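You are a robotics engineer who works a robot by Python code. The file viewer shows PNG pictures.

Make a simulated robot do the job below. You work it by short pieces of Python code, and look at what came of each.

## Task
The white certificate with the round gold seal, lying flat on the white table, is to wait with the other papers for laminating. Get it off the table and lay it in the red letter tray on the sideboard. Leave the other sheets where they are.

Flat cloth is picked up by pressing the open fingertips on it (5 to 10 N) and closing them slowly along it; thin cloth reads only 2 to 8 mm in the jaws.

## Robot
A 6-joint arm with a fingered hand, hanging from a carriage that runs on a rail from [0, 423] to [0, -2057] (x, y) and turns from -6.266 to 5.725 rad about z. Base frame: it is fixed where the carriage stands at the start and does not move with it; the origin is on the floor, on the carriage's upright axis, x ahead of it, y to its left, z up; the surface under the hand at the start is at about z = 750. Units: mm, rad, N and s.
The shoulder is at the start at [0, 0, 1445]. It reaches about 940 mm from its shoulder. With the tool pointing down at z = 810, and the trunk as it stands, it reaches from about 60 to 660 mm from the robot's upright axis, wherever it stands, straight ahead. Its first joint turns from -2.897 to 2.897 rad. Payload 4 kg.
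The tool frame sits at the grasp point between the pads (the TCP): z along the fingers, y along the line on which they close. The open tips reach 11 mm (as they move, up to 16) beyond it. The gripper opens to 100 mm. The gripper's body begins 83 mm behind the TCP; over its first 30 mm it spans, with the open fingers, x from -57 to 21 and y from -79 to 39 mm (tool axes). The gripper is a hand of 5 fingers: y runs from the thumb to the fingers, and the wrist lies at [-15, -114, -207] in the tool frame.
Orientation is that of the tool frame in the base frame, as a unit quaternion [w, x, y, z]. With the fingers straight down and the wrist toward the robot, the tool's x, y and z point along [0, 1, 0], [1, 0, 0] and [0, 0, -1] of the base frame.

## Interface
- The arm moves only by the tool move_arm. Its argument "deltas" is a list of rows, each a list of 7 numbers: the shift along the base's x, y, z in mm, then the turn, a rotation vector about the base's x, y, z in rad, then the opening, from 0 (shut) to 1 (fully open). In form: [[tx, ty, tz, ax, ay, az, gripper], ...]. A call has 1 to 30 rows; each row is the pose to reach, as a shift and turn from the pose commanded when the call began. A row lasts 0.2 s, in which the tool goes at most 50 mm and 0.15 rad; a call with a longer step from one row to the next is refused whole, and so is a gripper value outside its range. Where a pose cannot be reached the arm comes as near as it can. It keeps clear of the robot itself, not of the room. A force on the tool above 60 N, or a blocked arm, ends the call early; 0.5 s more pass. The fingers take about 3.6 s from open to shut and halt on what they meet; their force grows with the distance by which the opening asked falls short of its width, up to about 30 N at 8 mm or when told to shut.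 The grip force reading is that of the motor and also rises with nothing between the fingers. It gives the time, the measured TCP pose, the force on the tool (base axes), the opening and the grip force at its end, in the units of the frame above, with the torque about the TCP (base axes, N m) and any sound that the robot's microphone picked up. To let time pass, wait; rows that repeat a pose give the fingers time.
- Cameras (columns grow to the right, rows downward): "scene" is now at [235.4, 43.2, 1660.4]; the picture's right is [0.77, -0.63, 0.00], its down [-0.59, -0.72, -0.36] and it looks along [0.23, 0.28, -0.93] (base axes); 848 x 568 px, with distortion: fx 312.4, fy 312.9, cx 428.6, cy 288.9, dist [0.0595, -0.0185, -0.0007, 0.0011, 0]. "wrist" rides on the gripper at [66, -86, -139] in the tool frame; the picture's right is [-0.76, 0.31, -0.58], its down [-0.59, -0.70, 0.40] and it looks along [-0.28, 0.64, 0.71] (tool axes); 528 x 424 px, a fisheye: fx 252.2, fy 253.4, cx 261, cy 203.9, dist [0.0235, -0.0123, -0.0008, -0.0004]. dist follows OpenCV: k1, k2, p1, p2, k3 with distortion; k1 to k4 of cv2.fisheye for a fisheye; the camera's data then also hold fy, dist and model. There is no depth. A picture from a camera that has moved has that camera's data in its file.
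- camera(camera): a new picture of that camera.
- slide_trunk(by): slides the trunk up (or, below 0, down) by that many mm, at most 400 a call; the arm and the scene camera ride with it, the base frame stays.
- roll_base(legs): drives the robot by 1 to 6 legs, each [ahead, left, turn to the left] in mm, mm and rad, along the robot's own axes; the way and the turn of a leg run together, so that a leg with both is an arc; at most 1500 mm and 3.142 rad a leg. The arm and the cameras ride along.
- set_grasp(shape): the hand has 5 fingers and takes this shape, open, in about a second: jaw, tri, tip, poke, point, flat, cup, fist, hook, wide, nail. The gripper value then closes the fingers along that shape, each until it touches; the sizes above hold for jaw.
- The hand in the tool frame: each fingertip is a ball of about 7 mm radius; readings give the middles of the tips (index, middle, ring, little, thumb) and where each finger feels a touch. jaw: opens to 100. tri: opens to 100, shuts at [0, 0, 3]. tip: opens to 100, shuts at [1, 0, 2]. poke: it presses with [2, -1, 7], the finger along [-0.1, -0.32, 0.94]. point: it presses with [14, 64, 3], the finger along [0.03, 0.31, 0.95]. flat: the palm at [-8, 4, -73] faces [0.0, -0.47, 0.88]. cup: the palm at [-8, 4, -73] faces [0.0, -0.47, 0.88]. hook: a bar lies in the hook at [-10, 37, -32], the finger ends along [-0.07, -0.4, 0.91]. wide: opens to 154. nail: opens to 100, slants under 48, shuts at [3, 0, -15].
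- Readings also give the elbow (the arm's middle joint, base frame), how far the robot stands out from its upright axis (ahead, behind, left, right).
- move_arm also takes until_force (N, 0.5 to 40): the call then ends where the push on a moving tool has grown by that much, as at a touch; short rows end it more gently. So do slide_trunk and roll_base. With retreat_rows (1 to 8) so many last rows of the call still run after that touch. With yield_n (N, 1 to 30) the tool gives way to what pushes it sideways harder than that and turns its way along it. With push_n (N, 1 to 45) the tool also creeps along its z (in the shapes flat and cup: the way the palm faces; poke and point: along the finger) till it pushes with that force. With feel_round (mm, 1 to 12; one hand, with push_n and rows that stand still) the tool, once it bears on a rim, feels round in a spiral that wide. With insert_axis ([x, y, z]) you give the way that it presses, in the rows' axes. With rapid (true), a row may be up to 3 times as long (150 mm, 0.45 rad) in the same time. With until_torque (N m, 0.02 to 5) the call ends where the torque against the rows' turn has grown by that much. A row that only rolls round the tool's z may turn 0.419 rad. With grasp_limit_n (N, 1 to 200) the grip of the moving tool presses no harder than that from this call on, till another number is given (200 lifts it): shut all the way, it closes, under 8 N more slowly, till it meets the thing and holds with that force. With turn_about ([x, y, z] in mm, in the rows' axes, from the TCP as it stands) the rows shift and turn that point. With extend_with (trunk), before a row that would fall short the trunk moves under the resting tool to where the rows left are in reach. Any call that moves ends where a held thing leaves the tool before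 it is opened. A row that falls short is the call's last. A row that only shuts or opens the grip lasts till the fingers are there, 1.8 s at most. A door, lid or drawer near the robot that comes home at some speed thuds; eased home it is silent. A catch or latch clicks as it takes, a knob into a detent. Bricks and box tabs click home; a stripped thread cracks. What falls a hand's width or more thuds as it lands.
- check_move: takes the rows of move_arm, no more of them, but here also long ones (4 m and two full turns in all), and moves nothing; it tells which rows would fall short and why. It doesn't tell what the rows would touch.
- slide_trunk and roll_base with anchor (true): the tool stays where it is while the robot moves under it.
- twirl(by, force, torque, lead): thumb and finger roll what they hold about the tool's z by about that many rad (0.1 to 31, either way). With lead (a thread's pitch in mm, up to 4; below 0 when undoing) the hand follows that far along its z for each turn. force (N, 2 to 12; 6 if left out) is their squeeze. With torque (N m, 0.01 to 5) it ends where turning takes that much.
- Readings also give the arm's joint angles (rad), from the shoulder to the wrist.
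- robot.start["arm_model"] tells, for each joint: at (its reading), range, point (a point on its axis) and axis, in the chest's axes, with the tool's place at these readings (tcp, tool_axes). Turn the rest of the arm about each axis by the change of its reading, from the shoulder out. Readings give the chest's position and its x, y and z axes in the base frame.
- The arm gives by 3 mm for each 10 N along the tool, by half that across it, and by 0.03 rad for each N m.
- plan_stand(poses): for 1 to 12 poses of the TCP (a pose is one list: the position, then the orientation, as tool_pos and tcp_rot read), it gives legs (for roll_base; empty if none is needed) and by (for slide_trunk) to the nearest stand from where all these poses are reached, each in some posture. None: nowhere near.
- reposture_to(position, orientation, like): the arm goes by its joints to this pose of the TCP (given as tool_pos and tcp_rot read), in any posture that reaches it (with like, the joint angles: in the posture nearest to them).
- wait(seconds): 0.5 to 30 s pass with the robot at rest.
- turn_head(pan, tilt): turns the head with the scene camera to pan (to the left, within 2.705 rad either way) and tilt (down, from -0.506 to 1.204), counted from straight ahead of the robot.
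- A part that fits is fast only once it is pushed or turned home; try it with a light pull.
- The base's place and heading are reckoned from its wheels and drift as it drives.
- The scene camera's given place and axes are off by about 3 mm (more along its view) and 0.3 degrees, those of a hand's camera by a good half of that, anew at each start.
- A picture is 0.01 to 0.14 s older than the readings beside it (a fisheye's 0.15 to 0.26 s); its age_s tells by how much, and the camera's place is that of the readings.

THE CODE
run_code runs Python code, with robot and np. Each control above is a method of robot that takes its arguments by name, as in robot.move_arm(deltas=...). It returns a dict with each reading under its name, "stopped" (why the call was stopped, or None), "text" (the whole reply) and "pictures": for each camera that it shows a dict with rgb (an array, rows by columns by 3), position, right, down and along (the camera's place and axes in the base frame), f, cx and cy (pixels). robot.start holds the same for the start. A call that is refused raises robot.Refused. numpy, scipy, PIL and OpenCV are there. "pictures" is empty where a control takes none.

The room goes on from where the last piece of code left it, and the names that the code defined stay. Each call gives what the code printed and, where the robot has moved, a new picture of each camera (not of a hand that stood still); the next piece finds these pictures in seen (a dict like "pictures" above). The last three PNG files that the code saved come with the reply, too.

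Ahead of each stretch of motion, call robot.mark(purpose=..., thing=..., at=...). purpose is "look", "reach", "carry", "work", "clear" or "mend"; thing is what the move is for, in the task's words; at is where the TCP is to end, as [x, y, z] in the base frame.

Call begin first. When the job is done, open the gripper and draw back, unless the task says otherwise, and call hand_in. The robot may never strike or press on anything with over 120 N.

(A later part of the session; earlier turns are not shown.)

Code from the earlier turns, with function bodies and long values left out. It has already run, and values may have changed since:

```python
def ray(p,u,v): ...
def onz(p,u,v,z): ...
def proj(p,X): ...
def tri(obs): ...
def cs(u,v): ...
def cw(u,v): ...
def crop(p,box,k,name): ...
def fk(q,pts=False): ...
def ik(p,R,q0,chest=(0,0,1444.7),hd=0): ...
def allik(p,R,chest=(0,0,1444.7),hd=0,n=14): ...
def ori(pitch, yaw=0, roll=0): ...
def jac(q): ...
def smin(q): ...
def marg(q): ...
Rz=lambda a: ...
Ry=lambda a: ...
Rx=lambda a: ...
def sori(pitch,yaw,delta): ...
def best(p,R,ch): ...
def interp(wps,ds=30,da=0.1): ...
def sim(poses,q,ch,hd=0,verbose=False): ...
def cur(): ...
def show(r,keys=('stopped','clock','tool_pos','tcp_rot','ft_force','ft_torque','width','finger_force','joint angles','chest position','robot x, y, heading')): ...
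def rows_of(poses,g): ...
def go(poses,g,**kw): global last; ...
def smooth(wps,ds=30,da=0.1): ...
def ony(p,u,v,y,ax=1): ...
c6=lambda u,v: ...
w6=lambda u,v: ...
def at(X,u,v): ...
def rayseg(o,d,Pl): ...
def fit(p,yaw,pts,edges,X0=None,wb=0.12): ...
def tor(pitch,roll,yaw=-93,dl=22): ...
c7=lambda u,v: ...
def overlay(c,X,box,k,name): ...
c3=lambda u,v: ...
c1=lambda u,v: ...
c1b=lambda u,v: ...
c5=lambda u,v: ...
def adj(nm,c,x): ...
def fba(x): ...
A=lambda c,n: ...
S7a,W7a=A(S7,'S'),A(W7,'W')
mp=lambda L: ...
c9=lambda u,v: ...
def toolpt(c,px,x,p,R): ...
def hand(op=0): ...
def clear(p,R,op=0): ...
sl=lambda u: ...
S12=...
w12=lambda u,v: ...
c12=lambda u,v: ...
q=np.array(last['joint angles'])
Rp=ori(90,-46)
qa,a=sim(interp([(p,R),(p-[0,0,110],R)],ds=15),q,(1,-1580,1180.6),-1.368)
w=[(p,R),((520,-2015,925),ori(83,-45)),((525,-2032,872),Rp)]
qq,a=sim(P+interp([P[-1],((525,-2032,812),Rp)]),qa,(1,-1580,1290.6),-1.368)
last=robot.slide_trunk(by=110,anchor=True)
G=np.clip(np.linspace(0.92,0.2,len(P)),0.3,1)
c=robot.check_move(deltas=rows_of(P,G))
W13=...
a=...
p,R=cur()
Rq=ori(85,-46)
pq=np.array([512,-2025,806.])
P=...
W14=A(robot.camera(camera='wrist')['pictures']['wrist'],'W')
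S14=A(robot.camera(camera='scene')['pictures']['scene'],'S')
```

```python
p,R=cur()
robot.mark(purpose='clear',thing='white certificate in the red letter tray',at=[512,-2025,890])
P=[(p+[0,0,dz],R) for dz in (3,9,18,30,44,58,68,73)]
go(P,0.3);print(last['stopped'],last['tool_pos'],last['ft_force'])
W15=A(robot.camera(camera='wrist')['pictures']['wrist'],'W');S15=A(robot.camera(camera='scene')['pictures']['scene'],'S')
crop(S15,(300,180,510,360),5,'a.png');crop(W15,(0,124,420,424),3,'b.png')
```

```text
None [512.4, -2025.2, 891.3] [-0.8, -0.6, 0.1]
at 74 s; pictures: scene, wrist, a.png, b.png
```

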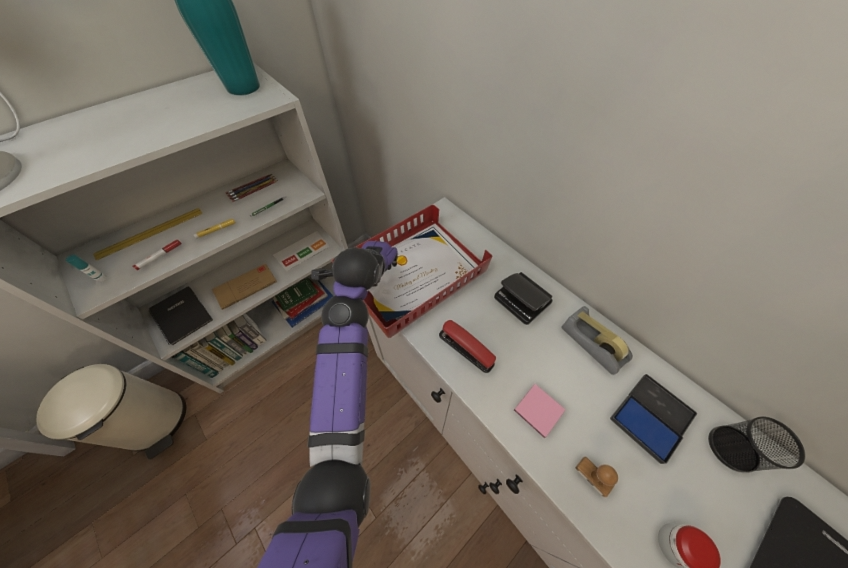

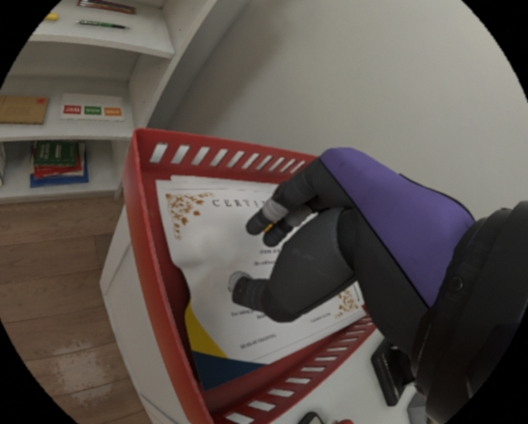

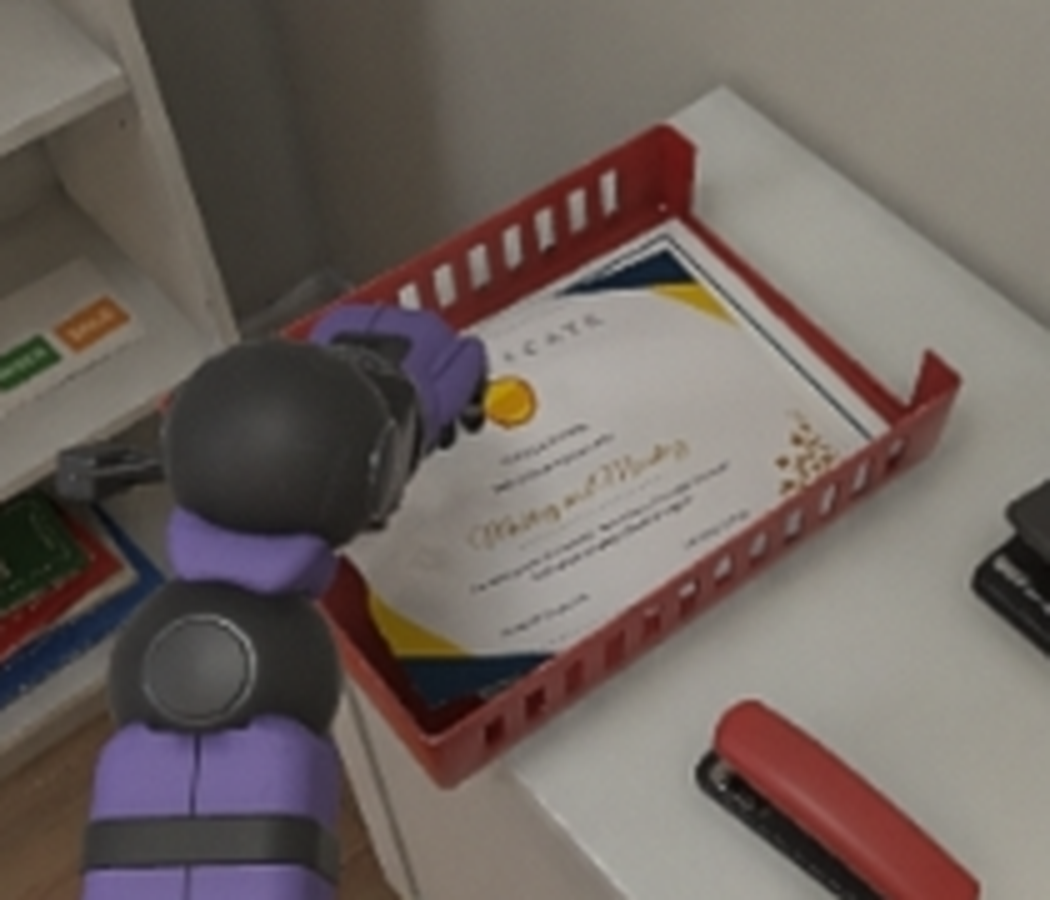

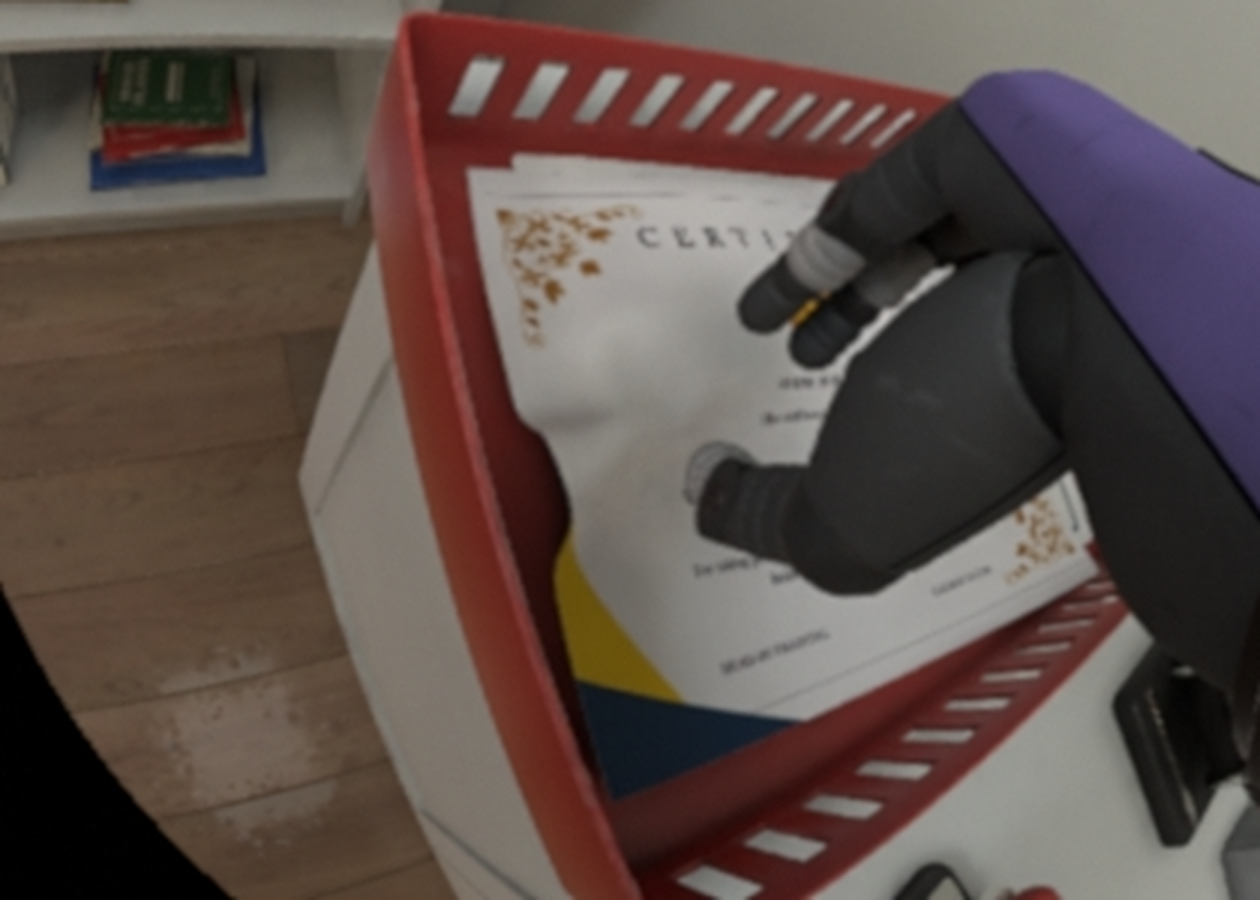

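```python
c15=lambda u,v:(300+(u+.5)/5-.5,180+(v+.5)/5-.5)
for nm,a,b in [('yellow start',(366,582),(572,522)),('yb',(392,656),(577,678)),('NR',(426,708),(612,802)),('y tip',(475,656),(684,703)),('blue tip',(556,653),(808,720)),('M',(470,545),(0,0))][:5]:
    X,e=tri([(S15,*c15(*a)),(W15,*w6(*b))]);print(nm,X,round(e[0],1))
print('NL',onz(W15,*w6(467,170),803),'FL',onz(S15,*c15(667,250),805),'FR',onz(W15,*w6(1100,570),805))
print('under FL frame',onz(S15,*c15(666,234),803),'NL paper',onz(W15,*w6(513,154),803))
for b in [(517,412),(543,435),(568,495)]: print(b,[onz(W15,*w6(*b),z).round(0) for z in (805,820,835)])
crop(S15,(355,275,425,335),14,'a.png');crop(W15,(140,200,290,400),6,'b.png')
```

```text
yellow start [  499.634 -1993.778   830.974] 0.2
yb [  459.334 -1980.329   825.318] 1.0
NR [  424.307 -1975.156   826.165] 0.6
y tip [  437.331 -2013.852   813.906] 0.1
blue tip [  411.821 -2047.853   816.82 ] 3.0
NL [  626.17  -2005.857   803.   ] FL [  587.94  -2279.093   805.   ] FR [  373.092 -2271.208   805.   ]
under FL frame [  599.709 -2288.777   803.   ] NL paper [  632.463 -2025.652   803.   ]
(517, 412) [array([  538., -2000.,   805.]), array([  535., -1993.,   820.]), array([  532., -1987.,   835.])]
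(543, 435) [array([  529., -2006.,   805.]), array([  527., -1999.,   820.]), array([  524., -1992.,   835.])]
(568, 495) [array([  509., -2007.,   805.]), array([  508., -2000.,   820.]), array([  507., -1994.,   835.])]
at 74 s; pictures: a.png, b.png
```

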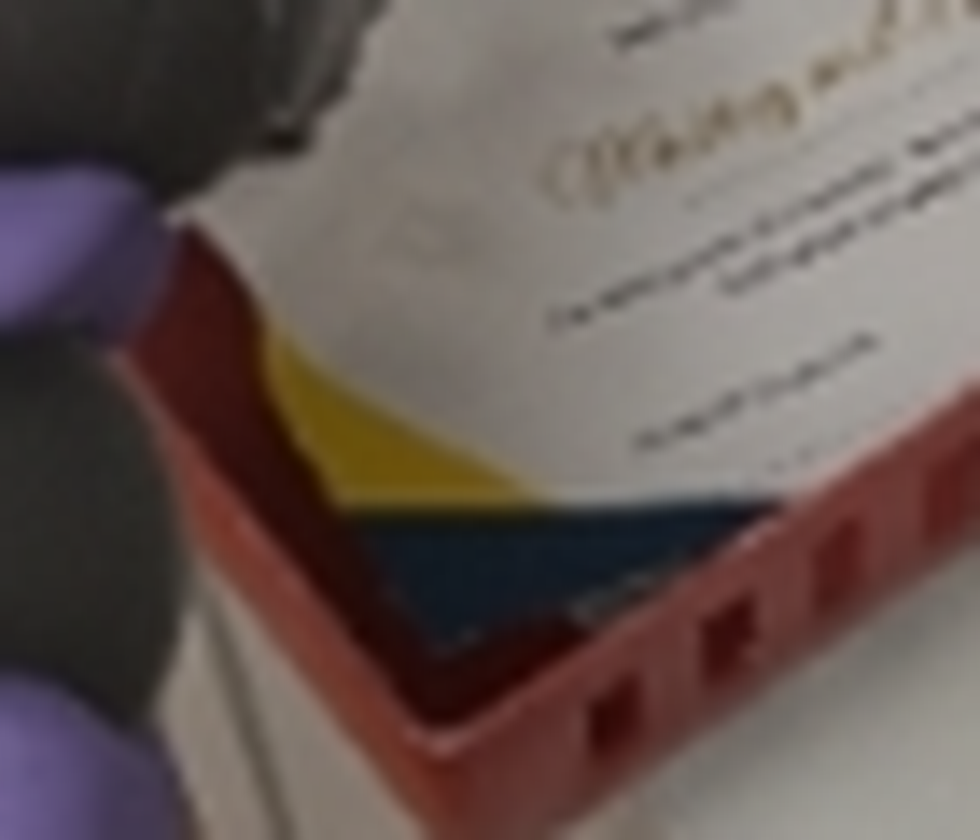

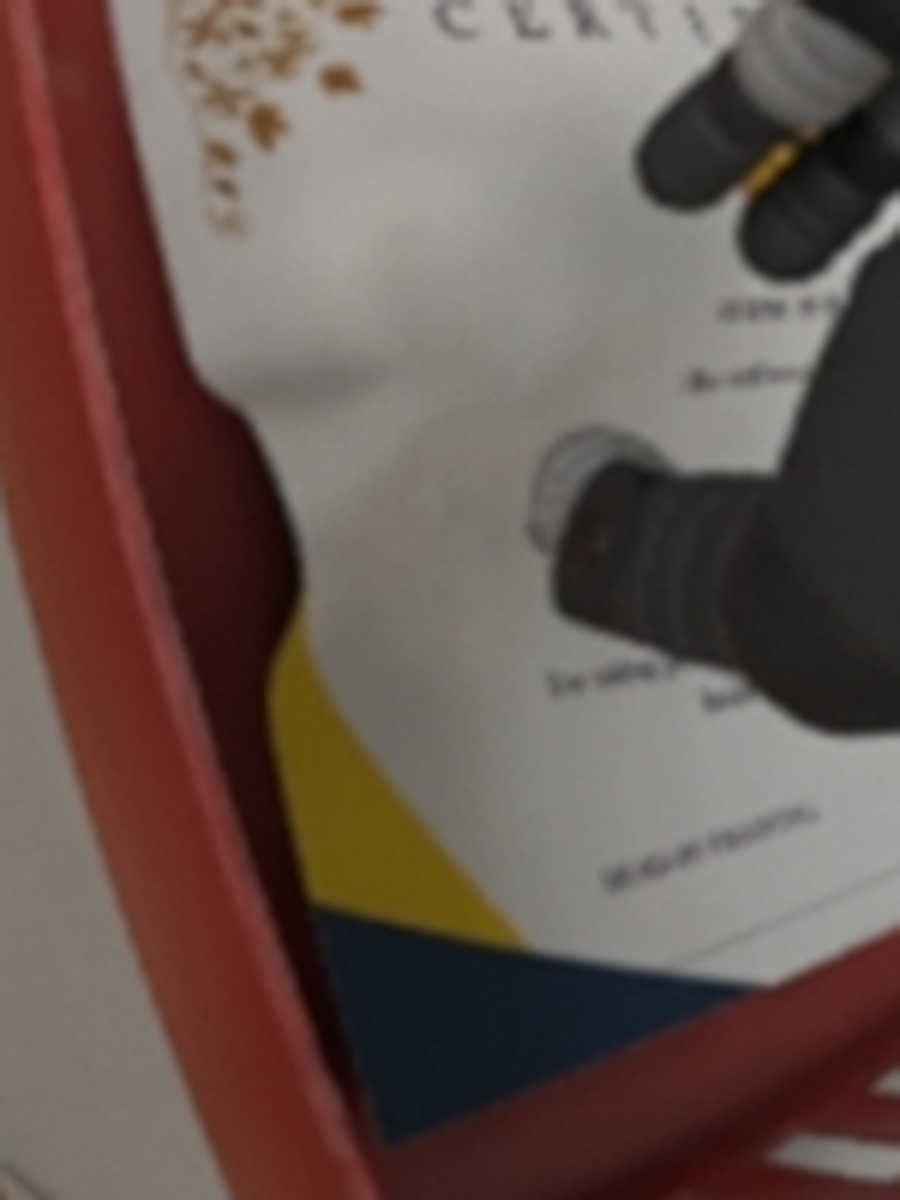

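```python
p,R=cur();q=np.array(last['joint angles'])
Rs=ori(90,-16);xy=np.array([524,-2014.])
P1=smooth([(p,R),((*xy,850),Rs)],ds=12,da=0.07)
P2=interp([((*xy,850),Rs),((*xy,822),Rs)],ds=4)+interp([((*xy,822),Rs),((*xy,808),Rs)],ds=1.6)
qq,a=sim(P1+P2,q,(1,-1580,1287.5),-1.368);cl=min(clear(a_,b_,0.35) for a_,b_ in P1+P2);print(qq,a,cl)
c=robot.check_move(deltas=rows_of(P1+P2,0.3));print(c['text'])
if a['step']<0.4 and cl>=8 and 'every row is in reach' in c['text']:
    robot.mark(purpose='mend',thing='kink left by the pinch in the white certificate',at=[517,-2012,814])
    go(P1,0.3)
    go(P2,0.3,until_force=3);print(last['stopped'],last['tool_pos'],last['ft_force'])
    W16=A(robot.camera(camera='wrist')['pictures']['wrist'],'W');crop(W16,(0,74,420,424),3,'a.png')
```

```text
[-0.491  0.704  0.     0.942 -0.66  -0.986  0.076] {'err': np.float64(0.0), 'step': np.float64(0.21), 'trav': np.float64(2.9), 'marg': np.float64(0.66), 'smin': np.float64(-0.14)} 24
every row is in reach
fingertips at the last pose, as now bent (base frame): [[546.0, -2014.0, 805.0], [543.0, -2030.0, 805.0], [537.0, -2047.0, 808.0], [536.0, -2062.0, 820.0], [501.0, -2007.0, 806.0]]
stopped in row 13: the force on the tool changed by as much as was asked; the commanded pose now lies on the row's line, as far along as the tool got [524.8, -2015.2, 816.9] [-0.6, -0.5, 1.3]
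at 80 s; pictures: scene, wrist, a.png
```

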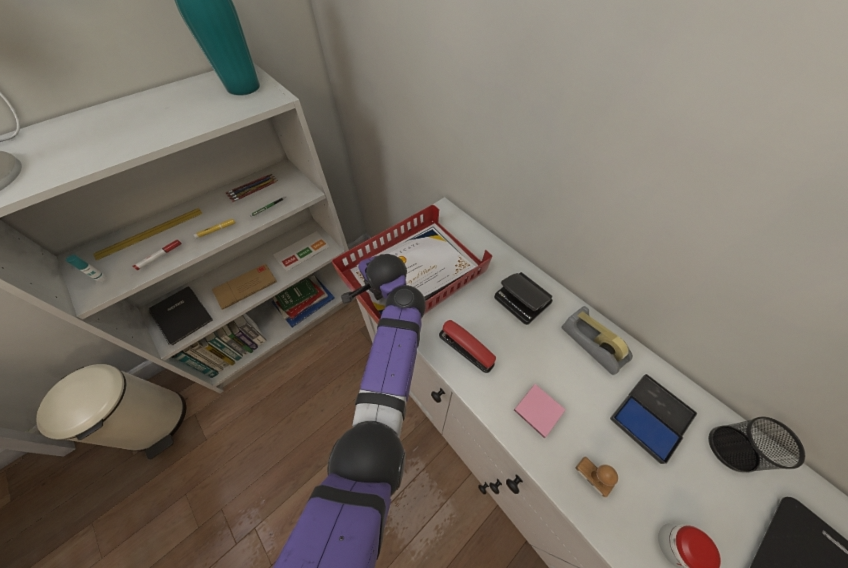

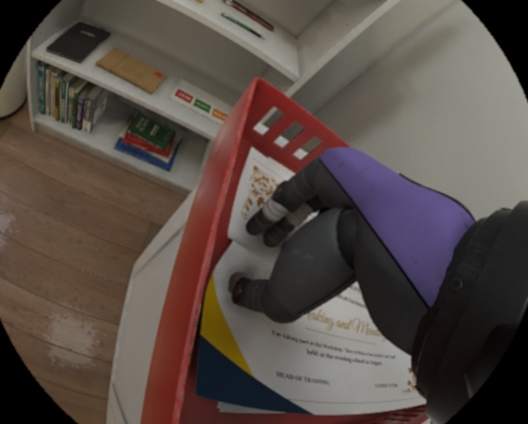

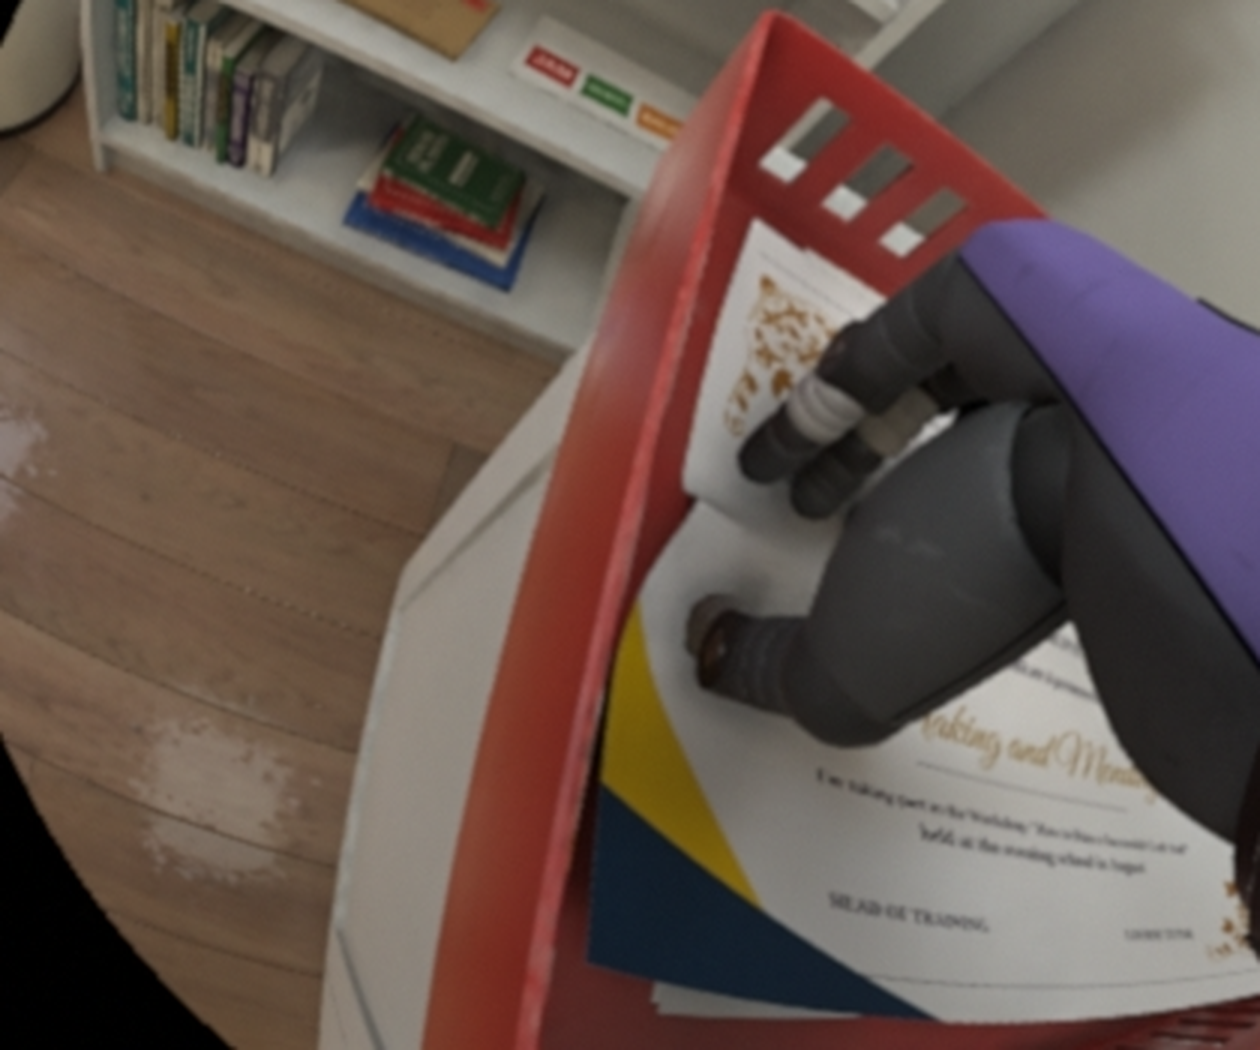

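```python
rows=[[0,0,0,0,0,0,0.3]]*4+[[-7*u,0,0,0,0,0,0.3+0.18*u] for u in (0.25,0.5,0.75,1.0,1.0,1.0)]
last=robot.move_arm(deltas=rows,push_n=3);show(last)
W17=A(robot.camera(camera='wrist')['pictures']['wrist'],'W');crop(W17,(0,74,420,424),3,'a.png')
```

```text
clock: 82.4
tool_pos: [517.6, -2015.2, 814.4]
tcp_rot: [0.002, 0.799, 0.601, -0.002]
ft_force: [0.2, -0.3, 2.4]
mean force: [-0.56, 0.67, 2.52]
ft_torque: [-0.03, 0.02, 0.0]
width: 37.1
finger_force: 4.0
shape: jaw
fingertips: [[6.6, 16.8, 2.3], [-11.9, 24.7, 2.6], [-28.1, 22.6, 1.4], [-42.9, 23.6, -11.4], [1.6, -19.2, -0.2]]
joint angles: [-0.478, 0.693, 0.0, 0.984, -0.698, -1.011, 0.11]
elbow: [167.2, -1786.9, 1026.5]
joints allow a turn about the tool's z of: [1.396, -0.349]
trunk travel left (down, up): [-241.0, 359.0]
robot x, y, heading: [0.5, -1581.0, -1.368]
stands out: [596.0, 99.0, 470.0, 95.0]
chest position: [1.0, -1579.9, 1287.5]
chest axes: [[0.202, -0.9794, 0.0001], [0.9794, 0.202, 0.0002], [-0.0002, 0.0001, 1.0]]
head pan, tilt: [0.651, 1.0]
at 82 s; pictures: scene, wrist, a.png
```

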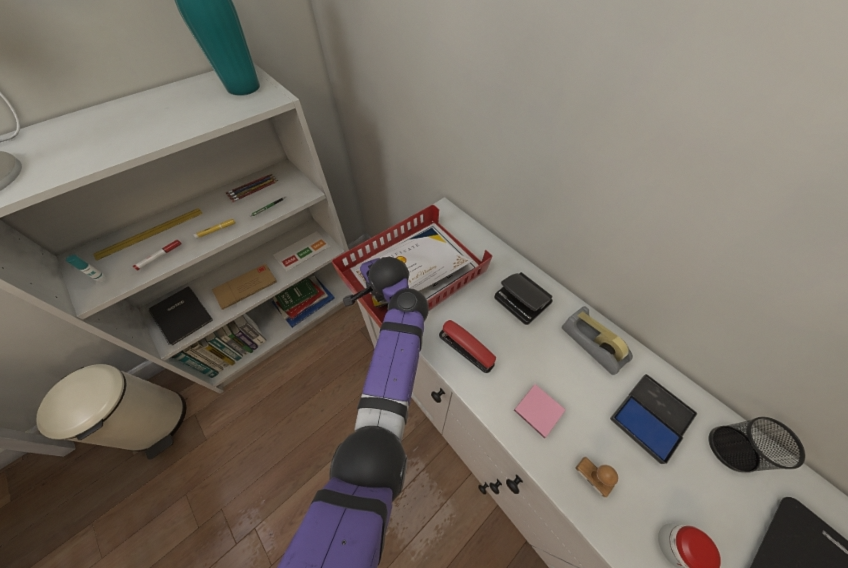

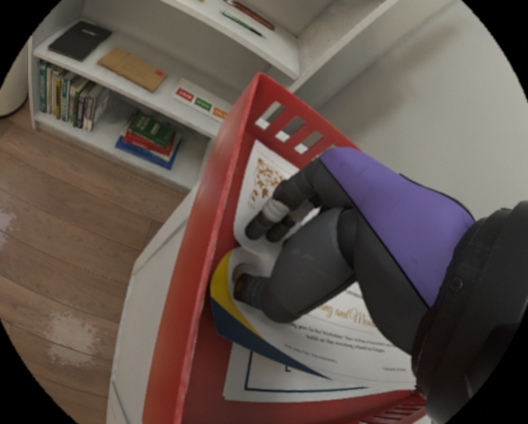

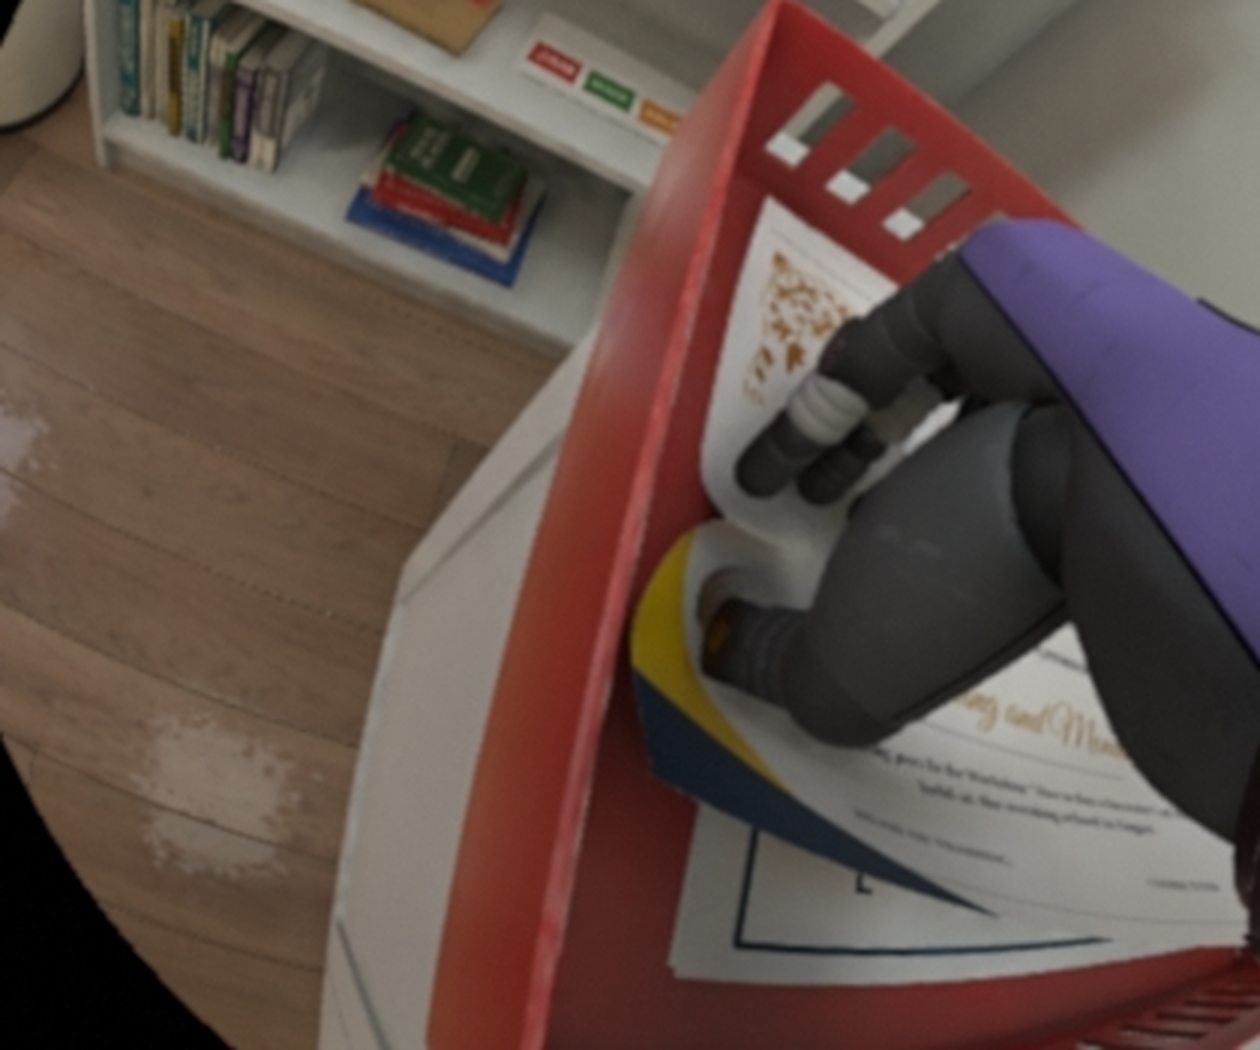

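```python
p,R=cur()
robot.mark(purpose='clear',thing='white certificate in the red letter tray',at=[515,-2015,900])
P=[(p+[0,0,dz],R) for dz in (2,4,8,16,28,44,62,78,86)]
go(P,0.48);print(last['stopped'],last['tool_pos'],last['ft_force'],last['width'])
W18=A(robot.camera(camera='wrist')['pictures']['wrist'],'W');S18=A(robot.camera(camera='scene')['pictures']['scene'],'S')
crop(S18,(300,180,510,360),5,'a.png');crop(W18,(0,124,420,424),3,'b.png')
```

```text
stopped in row 6: the held thing left the tool; the commanded pose is now the measured one [517.6, -2016.1, 843.2] [0.5, -0.4, -0.4] 44.9
at 84 s; pictures: scene, wrist, a.png, b.png
```

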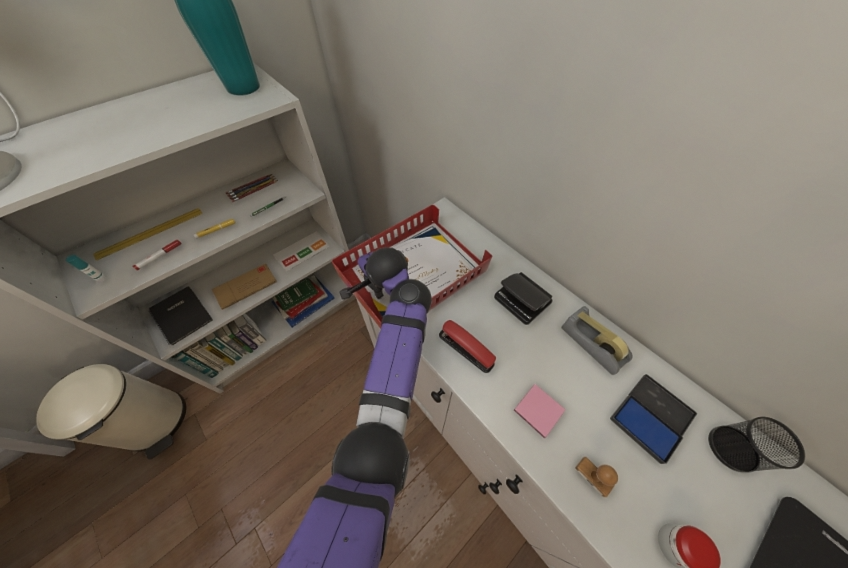

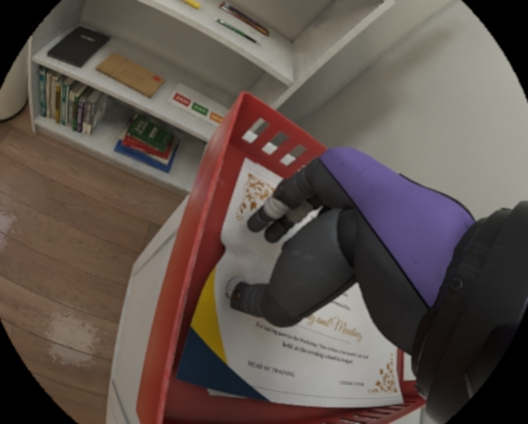

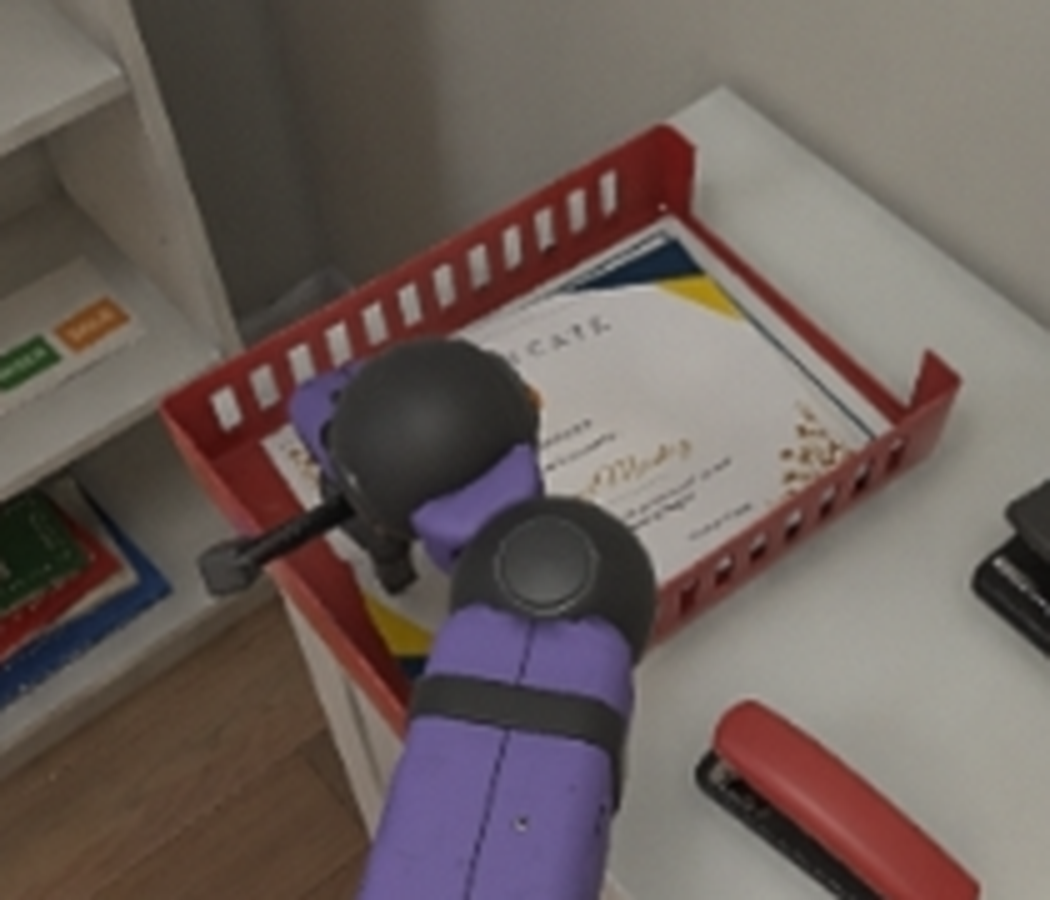

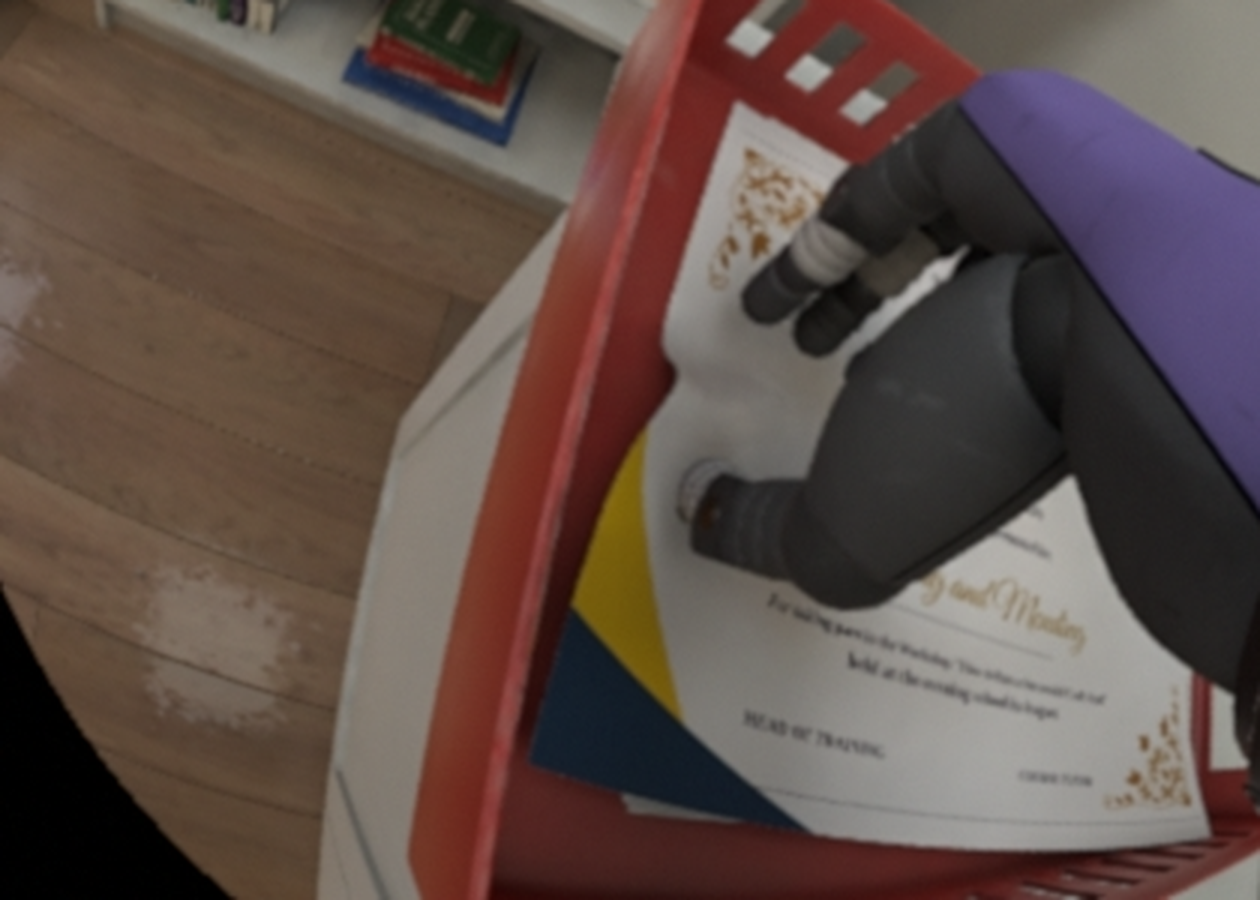

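```python
p,R=cur();q=np.array(last['joint angles'])
P=smooth([(p,R),(p+[0,2,55],R),((510,-1870,985),ori(78,-22))],ds=20,da=0.06)
G=np.clip(0.48+0.06*(np.arange(len(P))-0.5),0.48,1);G[-1]=1
cl=min(clear(a_,b_,g*1.1) for (a_,b_),g in zip(P,G));qq,a=sim(P,q,(1,-1580,1287.5),-1.368);print(cl,a)
c=robot.check_move(deltas=rows_of(P,G));print(c['text'])
if cl>=8 and 'every row is in reach' in c['text']:
    robot.mark(purpose='clear',thing='white certificate in the red letter tray',at=[510,-1870,985])
    go(P,G);show(last)
    W19=A(robot.camera(camera='wrist')['pictures']['wrist'],'W');S19=A(robot.camera(camera='scene')['pictures']['scene'],'S')
    crop(S19,(300,180,510,360),5,'a.png');crop(S19,(340,255,430,335),13,'b.png')
```

```text
33 {'err': np.float64(0.053), 'step': np.float64(0.13), 'trav': np.float64(3.2), 'marg': np.float64(0.0), 'smin': np.float64(-0.1)}
would fall short: row 9, 10, 11, 12 (row 9: joint 4 at its end (1 is at the shoulder); short by 12.0 mm and 0.017 rad; the last pose is in reach with the trunk moved by -50.0 mm; with extend_with the robot looks for a place from which the rows are in reach)
fingertips at the last pose, as now bent (base frame): [[540.0, -1875.0, 987.0], [534.0, -1890.0, 987.0], [525.0, -1905.0, 989.0], [519.0, -1919.0, 1003.0], [481.0, -1857.0, 975.0]]
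at 84 s; pictures: scene, wrist
```

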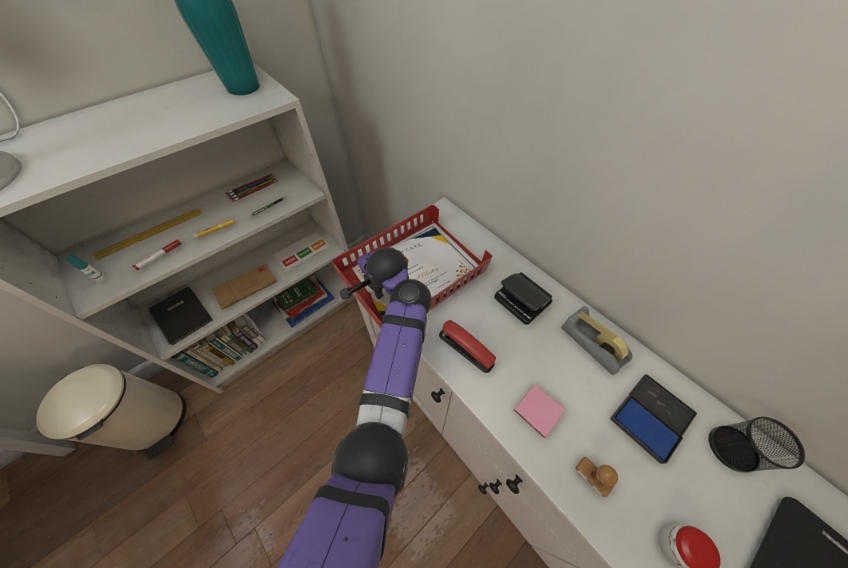

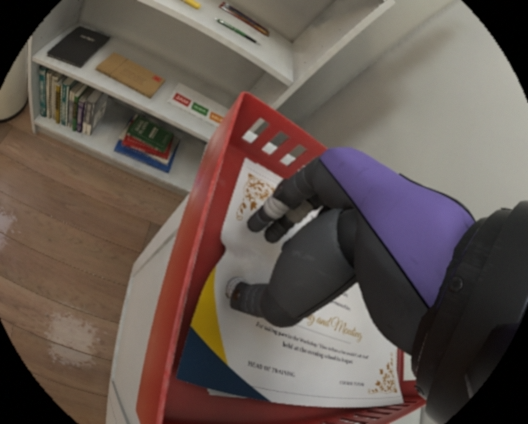

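```python
P=smooth([(p,R),(p+[0,2,55],ori(87,-20)),((510,-1870,985),ori(68,-36))],ds=20,da=0.06)
G=np.clip(0.48+0.06*(np.arange(len(P))-0.5),0.48,1);G[-1]=1
cl=min(clear(a_,b_,g*1.1) for (a_,b_),g in zip(P,G));qq,a=sim(P,q,(1,-1580,1287.5),-1.368);print(cl,a)
c=robot.check_move(deltas=rows_of(P,G));print(c['text'])
if cl>=8 and 'every row is in reach' in c['text']:
    robot.mark(purpose='clear',thing='white certificate in the red letter tray',at=[510,-1870,985])
    go(P,G);show(last)
    W19=A(robot.camera(camera='wrist')['pictures']['wrist'],'W');S19=A(robot.camera(camera='scene')['pictures']['scene'],'S')
    crop(S19,(300,180,510,360),5,'a.png');crop(S19,(340,255,430,335),13,'b.png')
```

```text
33 {'err': np.float64(0.0), 'step': np.float64(0.74), 'trav': np.float64(6.1), 'marg': np.float64(0.45), 'smin': np.float64(-0.05)}
every row is in reach
fingertips at the last pose, as now bent (base frame): [[537.0, -1881.0, 992.0], [527.0, -1895.0, 992.0], [515.0, -1907.0, 994.0], [504.0, -1918.0, 1007.0], [487.0, -1852.0, 970.0]]
clock: 87.2
tool_pos: [509.7, -1865.9, 984.5]
tcp_rot: [0.171, 0.875, 0.444, 0.087]
ft_force: [-0.4, 0.0, 1.1]
ft_torque: [0.02, -0.01, -0.03]
width: 99.7
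finger_force: 0.1
shape: jaw
fingertips: [[6.5, 55.9, -0.1], [-11.4, 55.0, 3.7], [-27.5, 57.2, 1.7], [-43.2, 53.1, -20.6], [-0.3, -58.1, 3.3]]
joint angles: [-1.005, 0.318, 0.0, 2.025, 0.766, -1.237, -0.599]
elbow: [140.2, -1634.6, 948.2]
joints allow a turn about the tool's z of: [0.0, 0.0]
trunk travel left (down, up): [-241.0, 359.0]
robot x, y, heading: [0.5, -1581.0, -1.368]
stands out: [454.0, 98.0, 492.0, 97.0]
chest position: [1.0, -1579.8, 1287.5]
chest axes: [[0.2019, -0.9794, 0.0], [0.9794, 0.2019, 0.0003], [-0.0003, 0.0, 1.0]]
head pan, tilt: [0.651, 1.0]
at 87 s; pictures: scene, wrist, a.png, b.png
```

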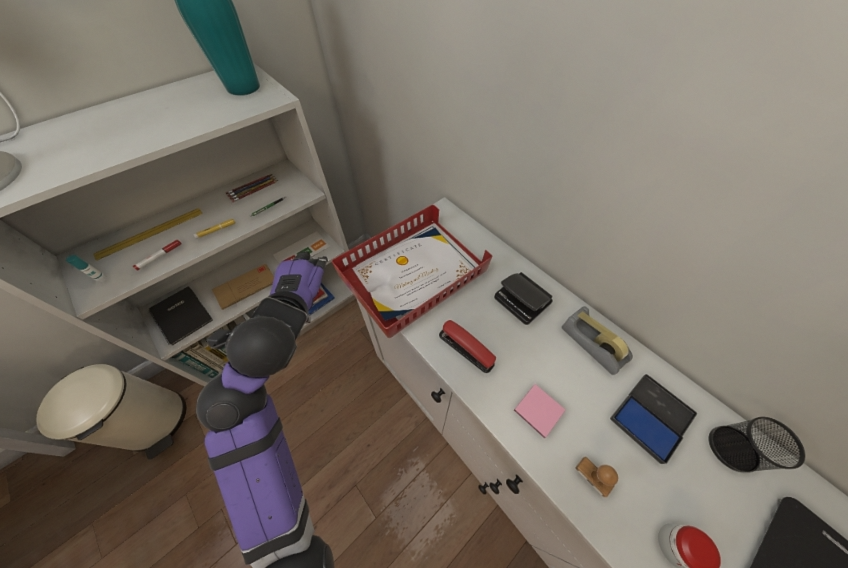

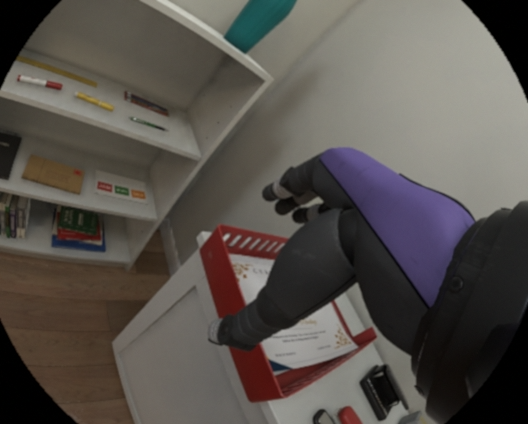

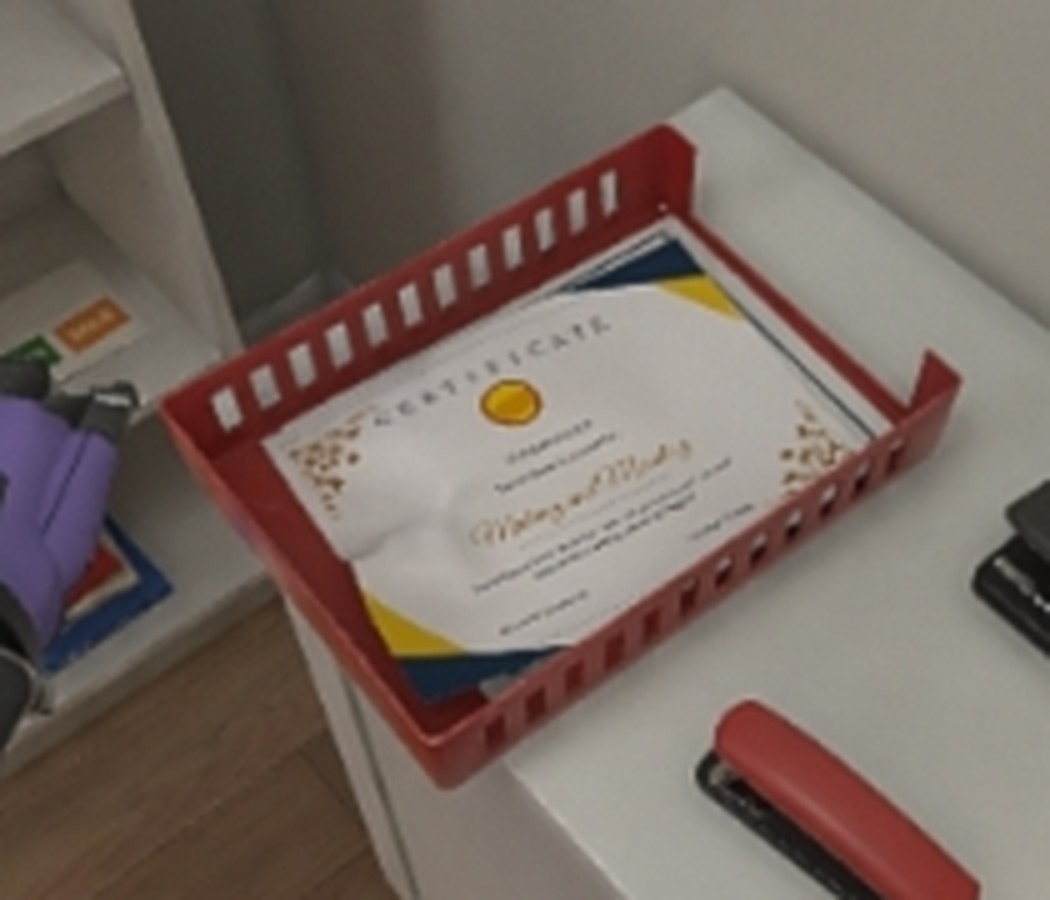

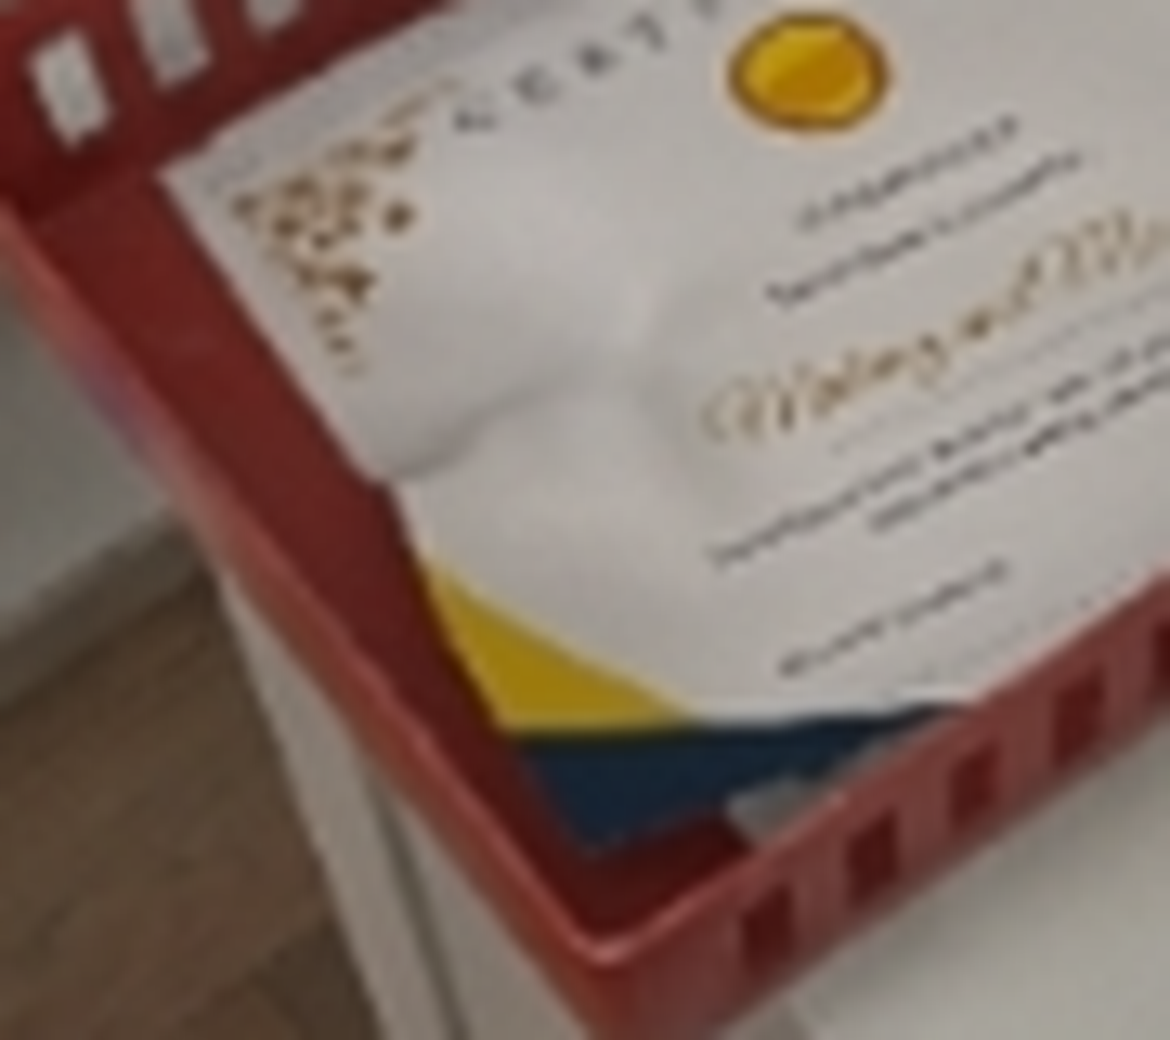

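```python
c19=lambda u,v:(340+(u+.5)/13-.5,255+(v+.5)/13-.5)
for nm,a,b in [('NL',(158,175),(735,100)),('valley',(365,478),(664,350)),('yellow start',(418,548),(647,425)),('yb',(505,735),(572,604)),('NR',(590,862),(531,764)),('y tip',(705,722),(685,722)),('blue tip',(965,705),(815,835))]:
    X,e=tri([(S19,*c19(*a)),(W18,*w6(*b))]);print(nm,X,round(e[0],1))
print('FL',onz(S19,*c15(672,236),805),'FR',tri([(W18,*w6(1211,837)),(W19,359,347)]))
uFL=onz(S19,*c15(666,231),803);uNR=onz(W18,*w6(628,812),803);print('under FL frame',uFL,'NR paper',uNR,'FL paper',onz(S19,*c15(672,217),803))
print('under before NR?',onz(S7a,*c7(255,1060),803),onz(S7a,*c7(292,1040),803))
print('tray',onz(S19,*c15(160,404),862),onz(S19,*c15(962,382),862),onz(S19,*c15(430,745),862))
```

```text
NL [  619.912 -2007.347   816.563] 0.9
valley [  519.77  -1991.867   832.77 ] 0.4
yellow start [  501.758 -1991.497   829.839] 1.0
yb [  459.577 -1981.861   824.549] 2.0
NR [  424.898 -1976.868   828.15 ] 1.8
y tip [  436.865 -2012.418   824.255] 1.8
blue tip [  407.779 -2053.325   822.272] 1.9
FL [  595.259 -2289.348   805.   ] FR (array([  374.14 , -2254.4  ,   836.458]), [np.float64(0.8588272199757637), np.float64(0.8588272199756737)])
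under FL frame [  602.256 -2290.653   803.   ] NR paper [  410.706 -2013.126   803.   ] FL paper [  608.663 -2301.361   803.   ]
under before NR? [  428.646 -1978.236   803.   ] [  426.119 -1996.984   803.   ]
tray [  641.247 -1969.188   862.   ] [  374.9  -2297.65   862.  ] [  391.13  -1956.806   862.   ]
at 87 s; pictures: none, as the robot has not moved
```

```python
crop(S19,(430,240,500,300),15,'a.png');crop(W18,(340,340,440,424),11,'b.png');crop(W19,(290,300,390,384),11,'c.png')
```

```text
at 87 s; pictures: a.png, b.png, c.png
```

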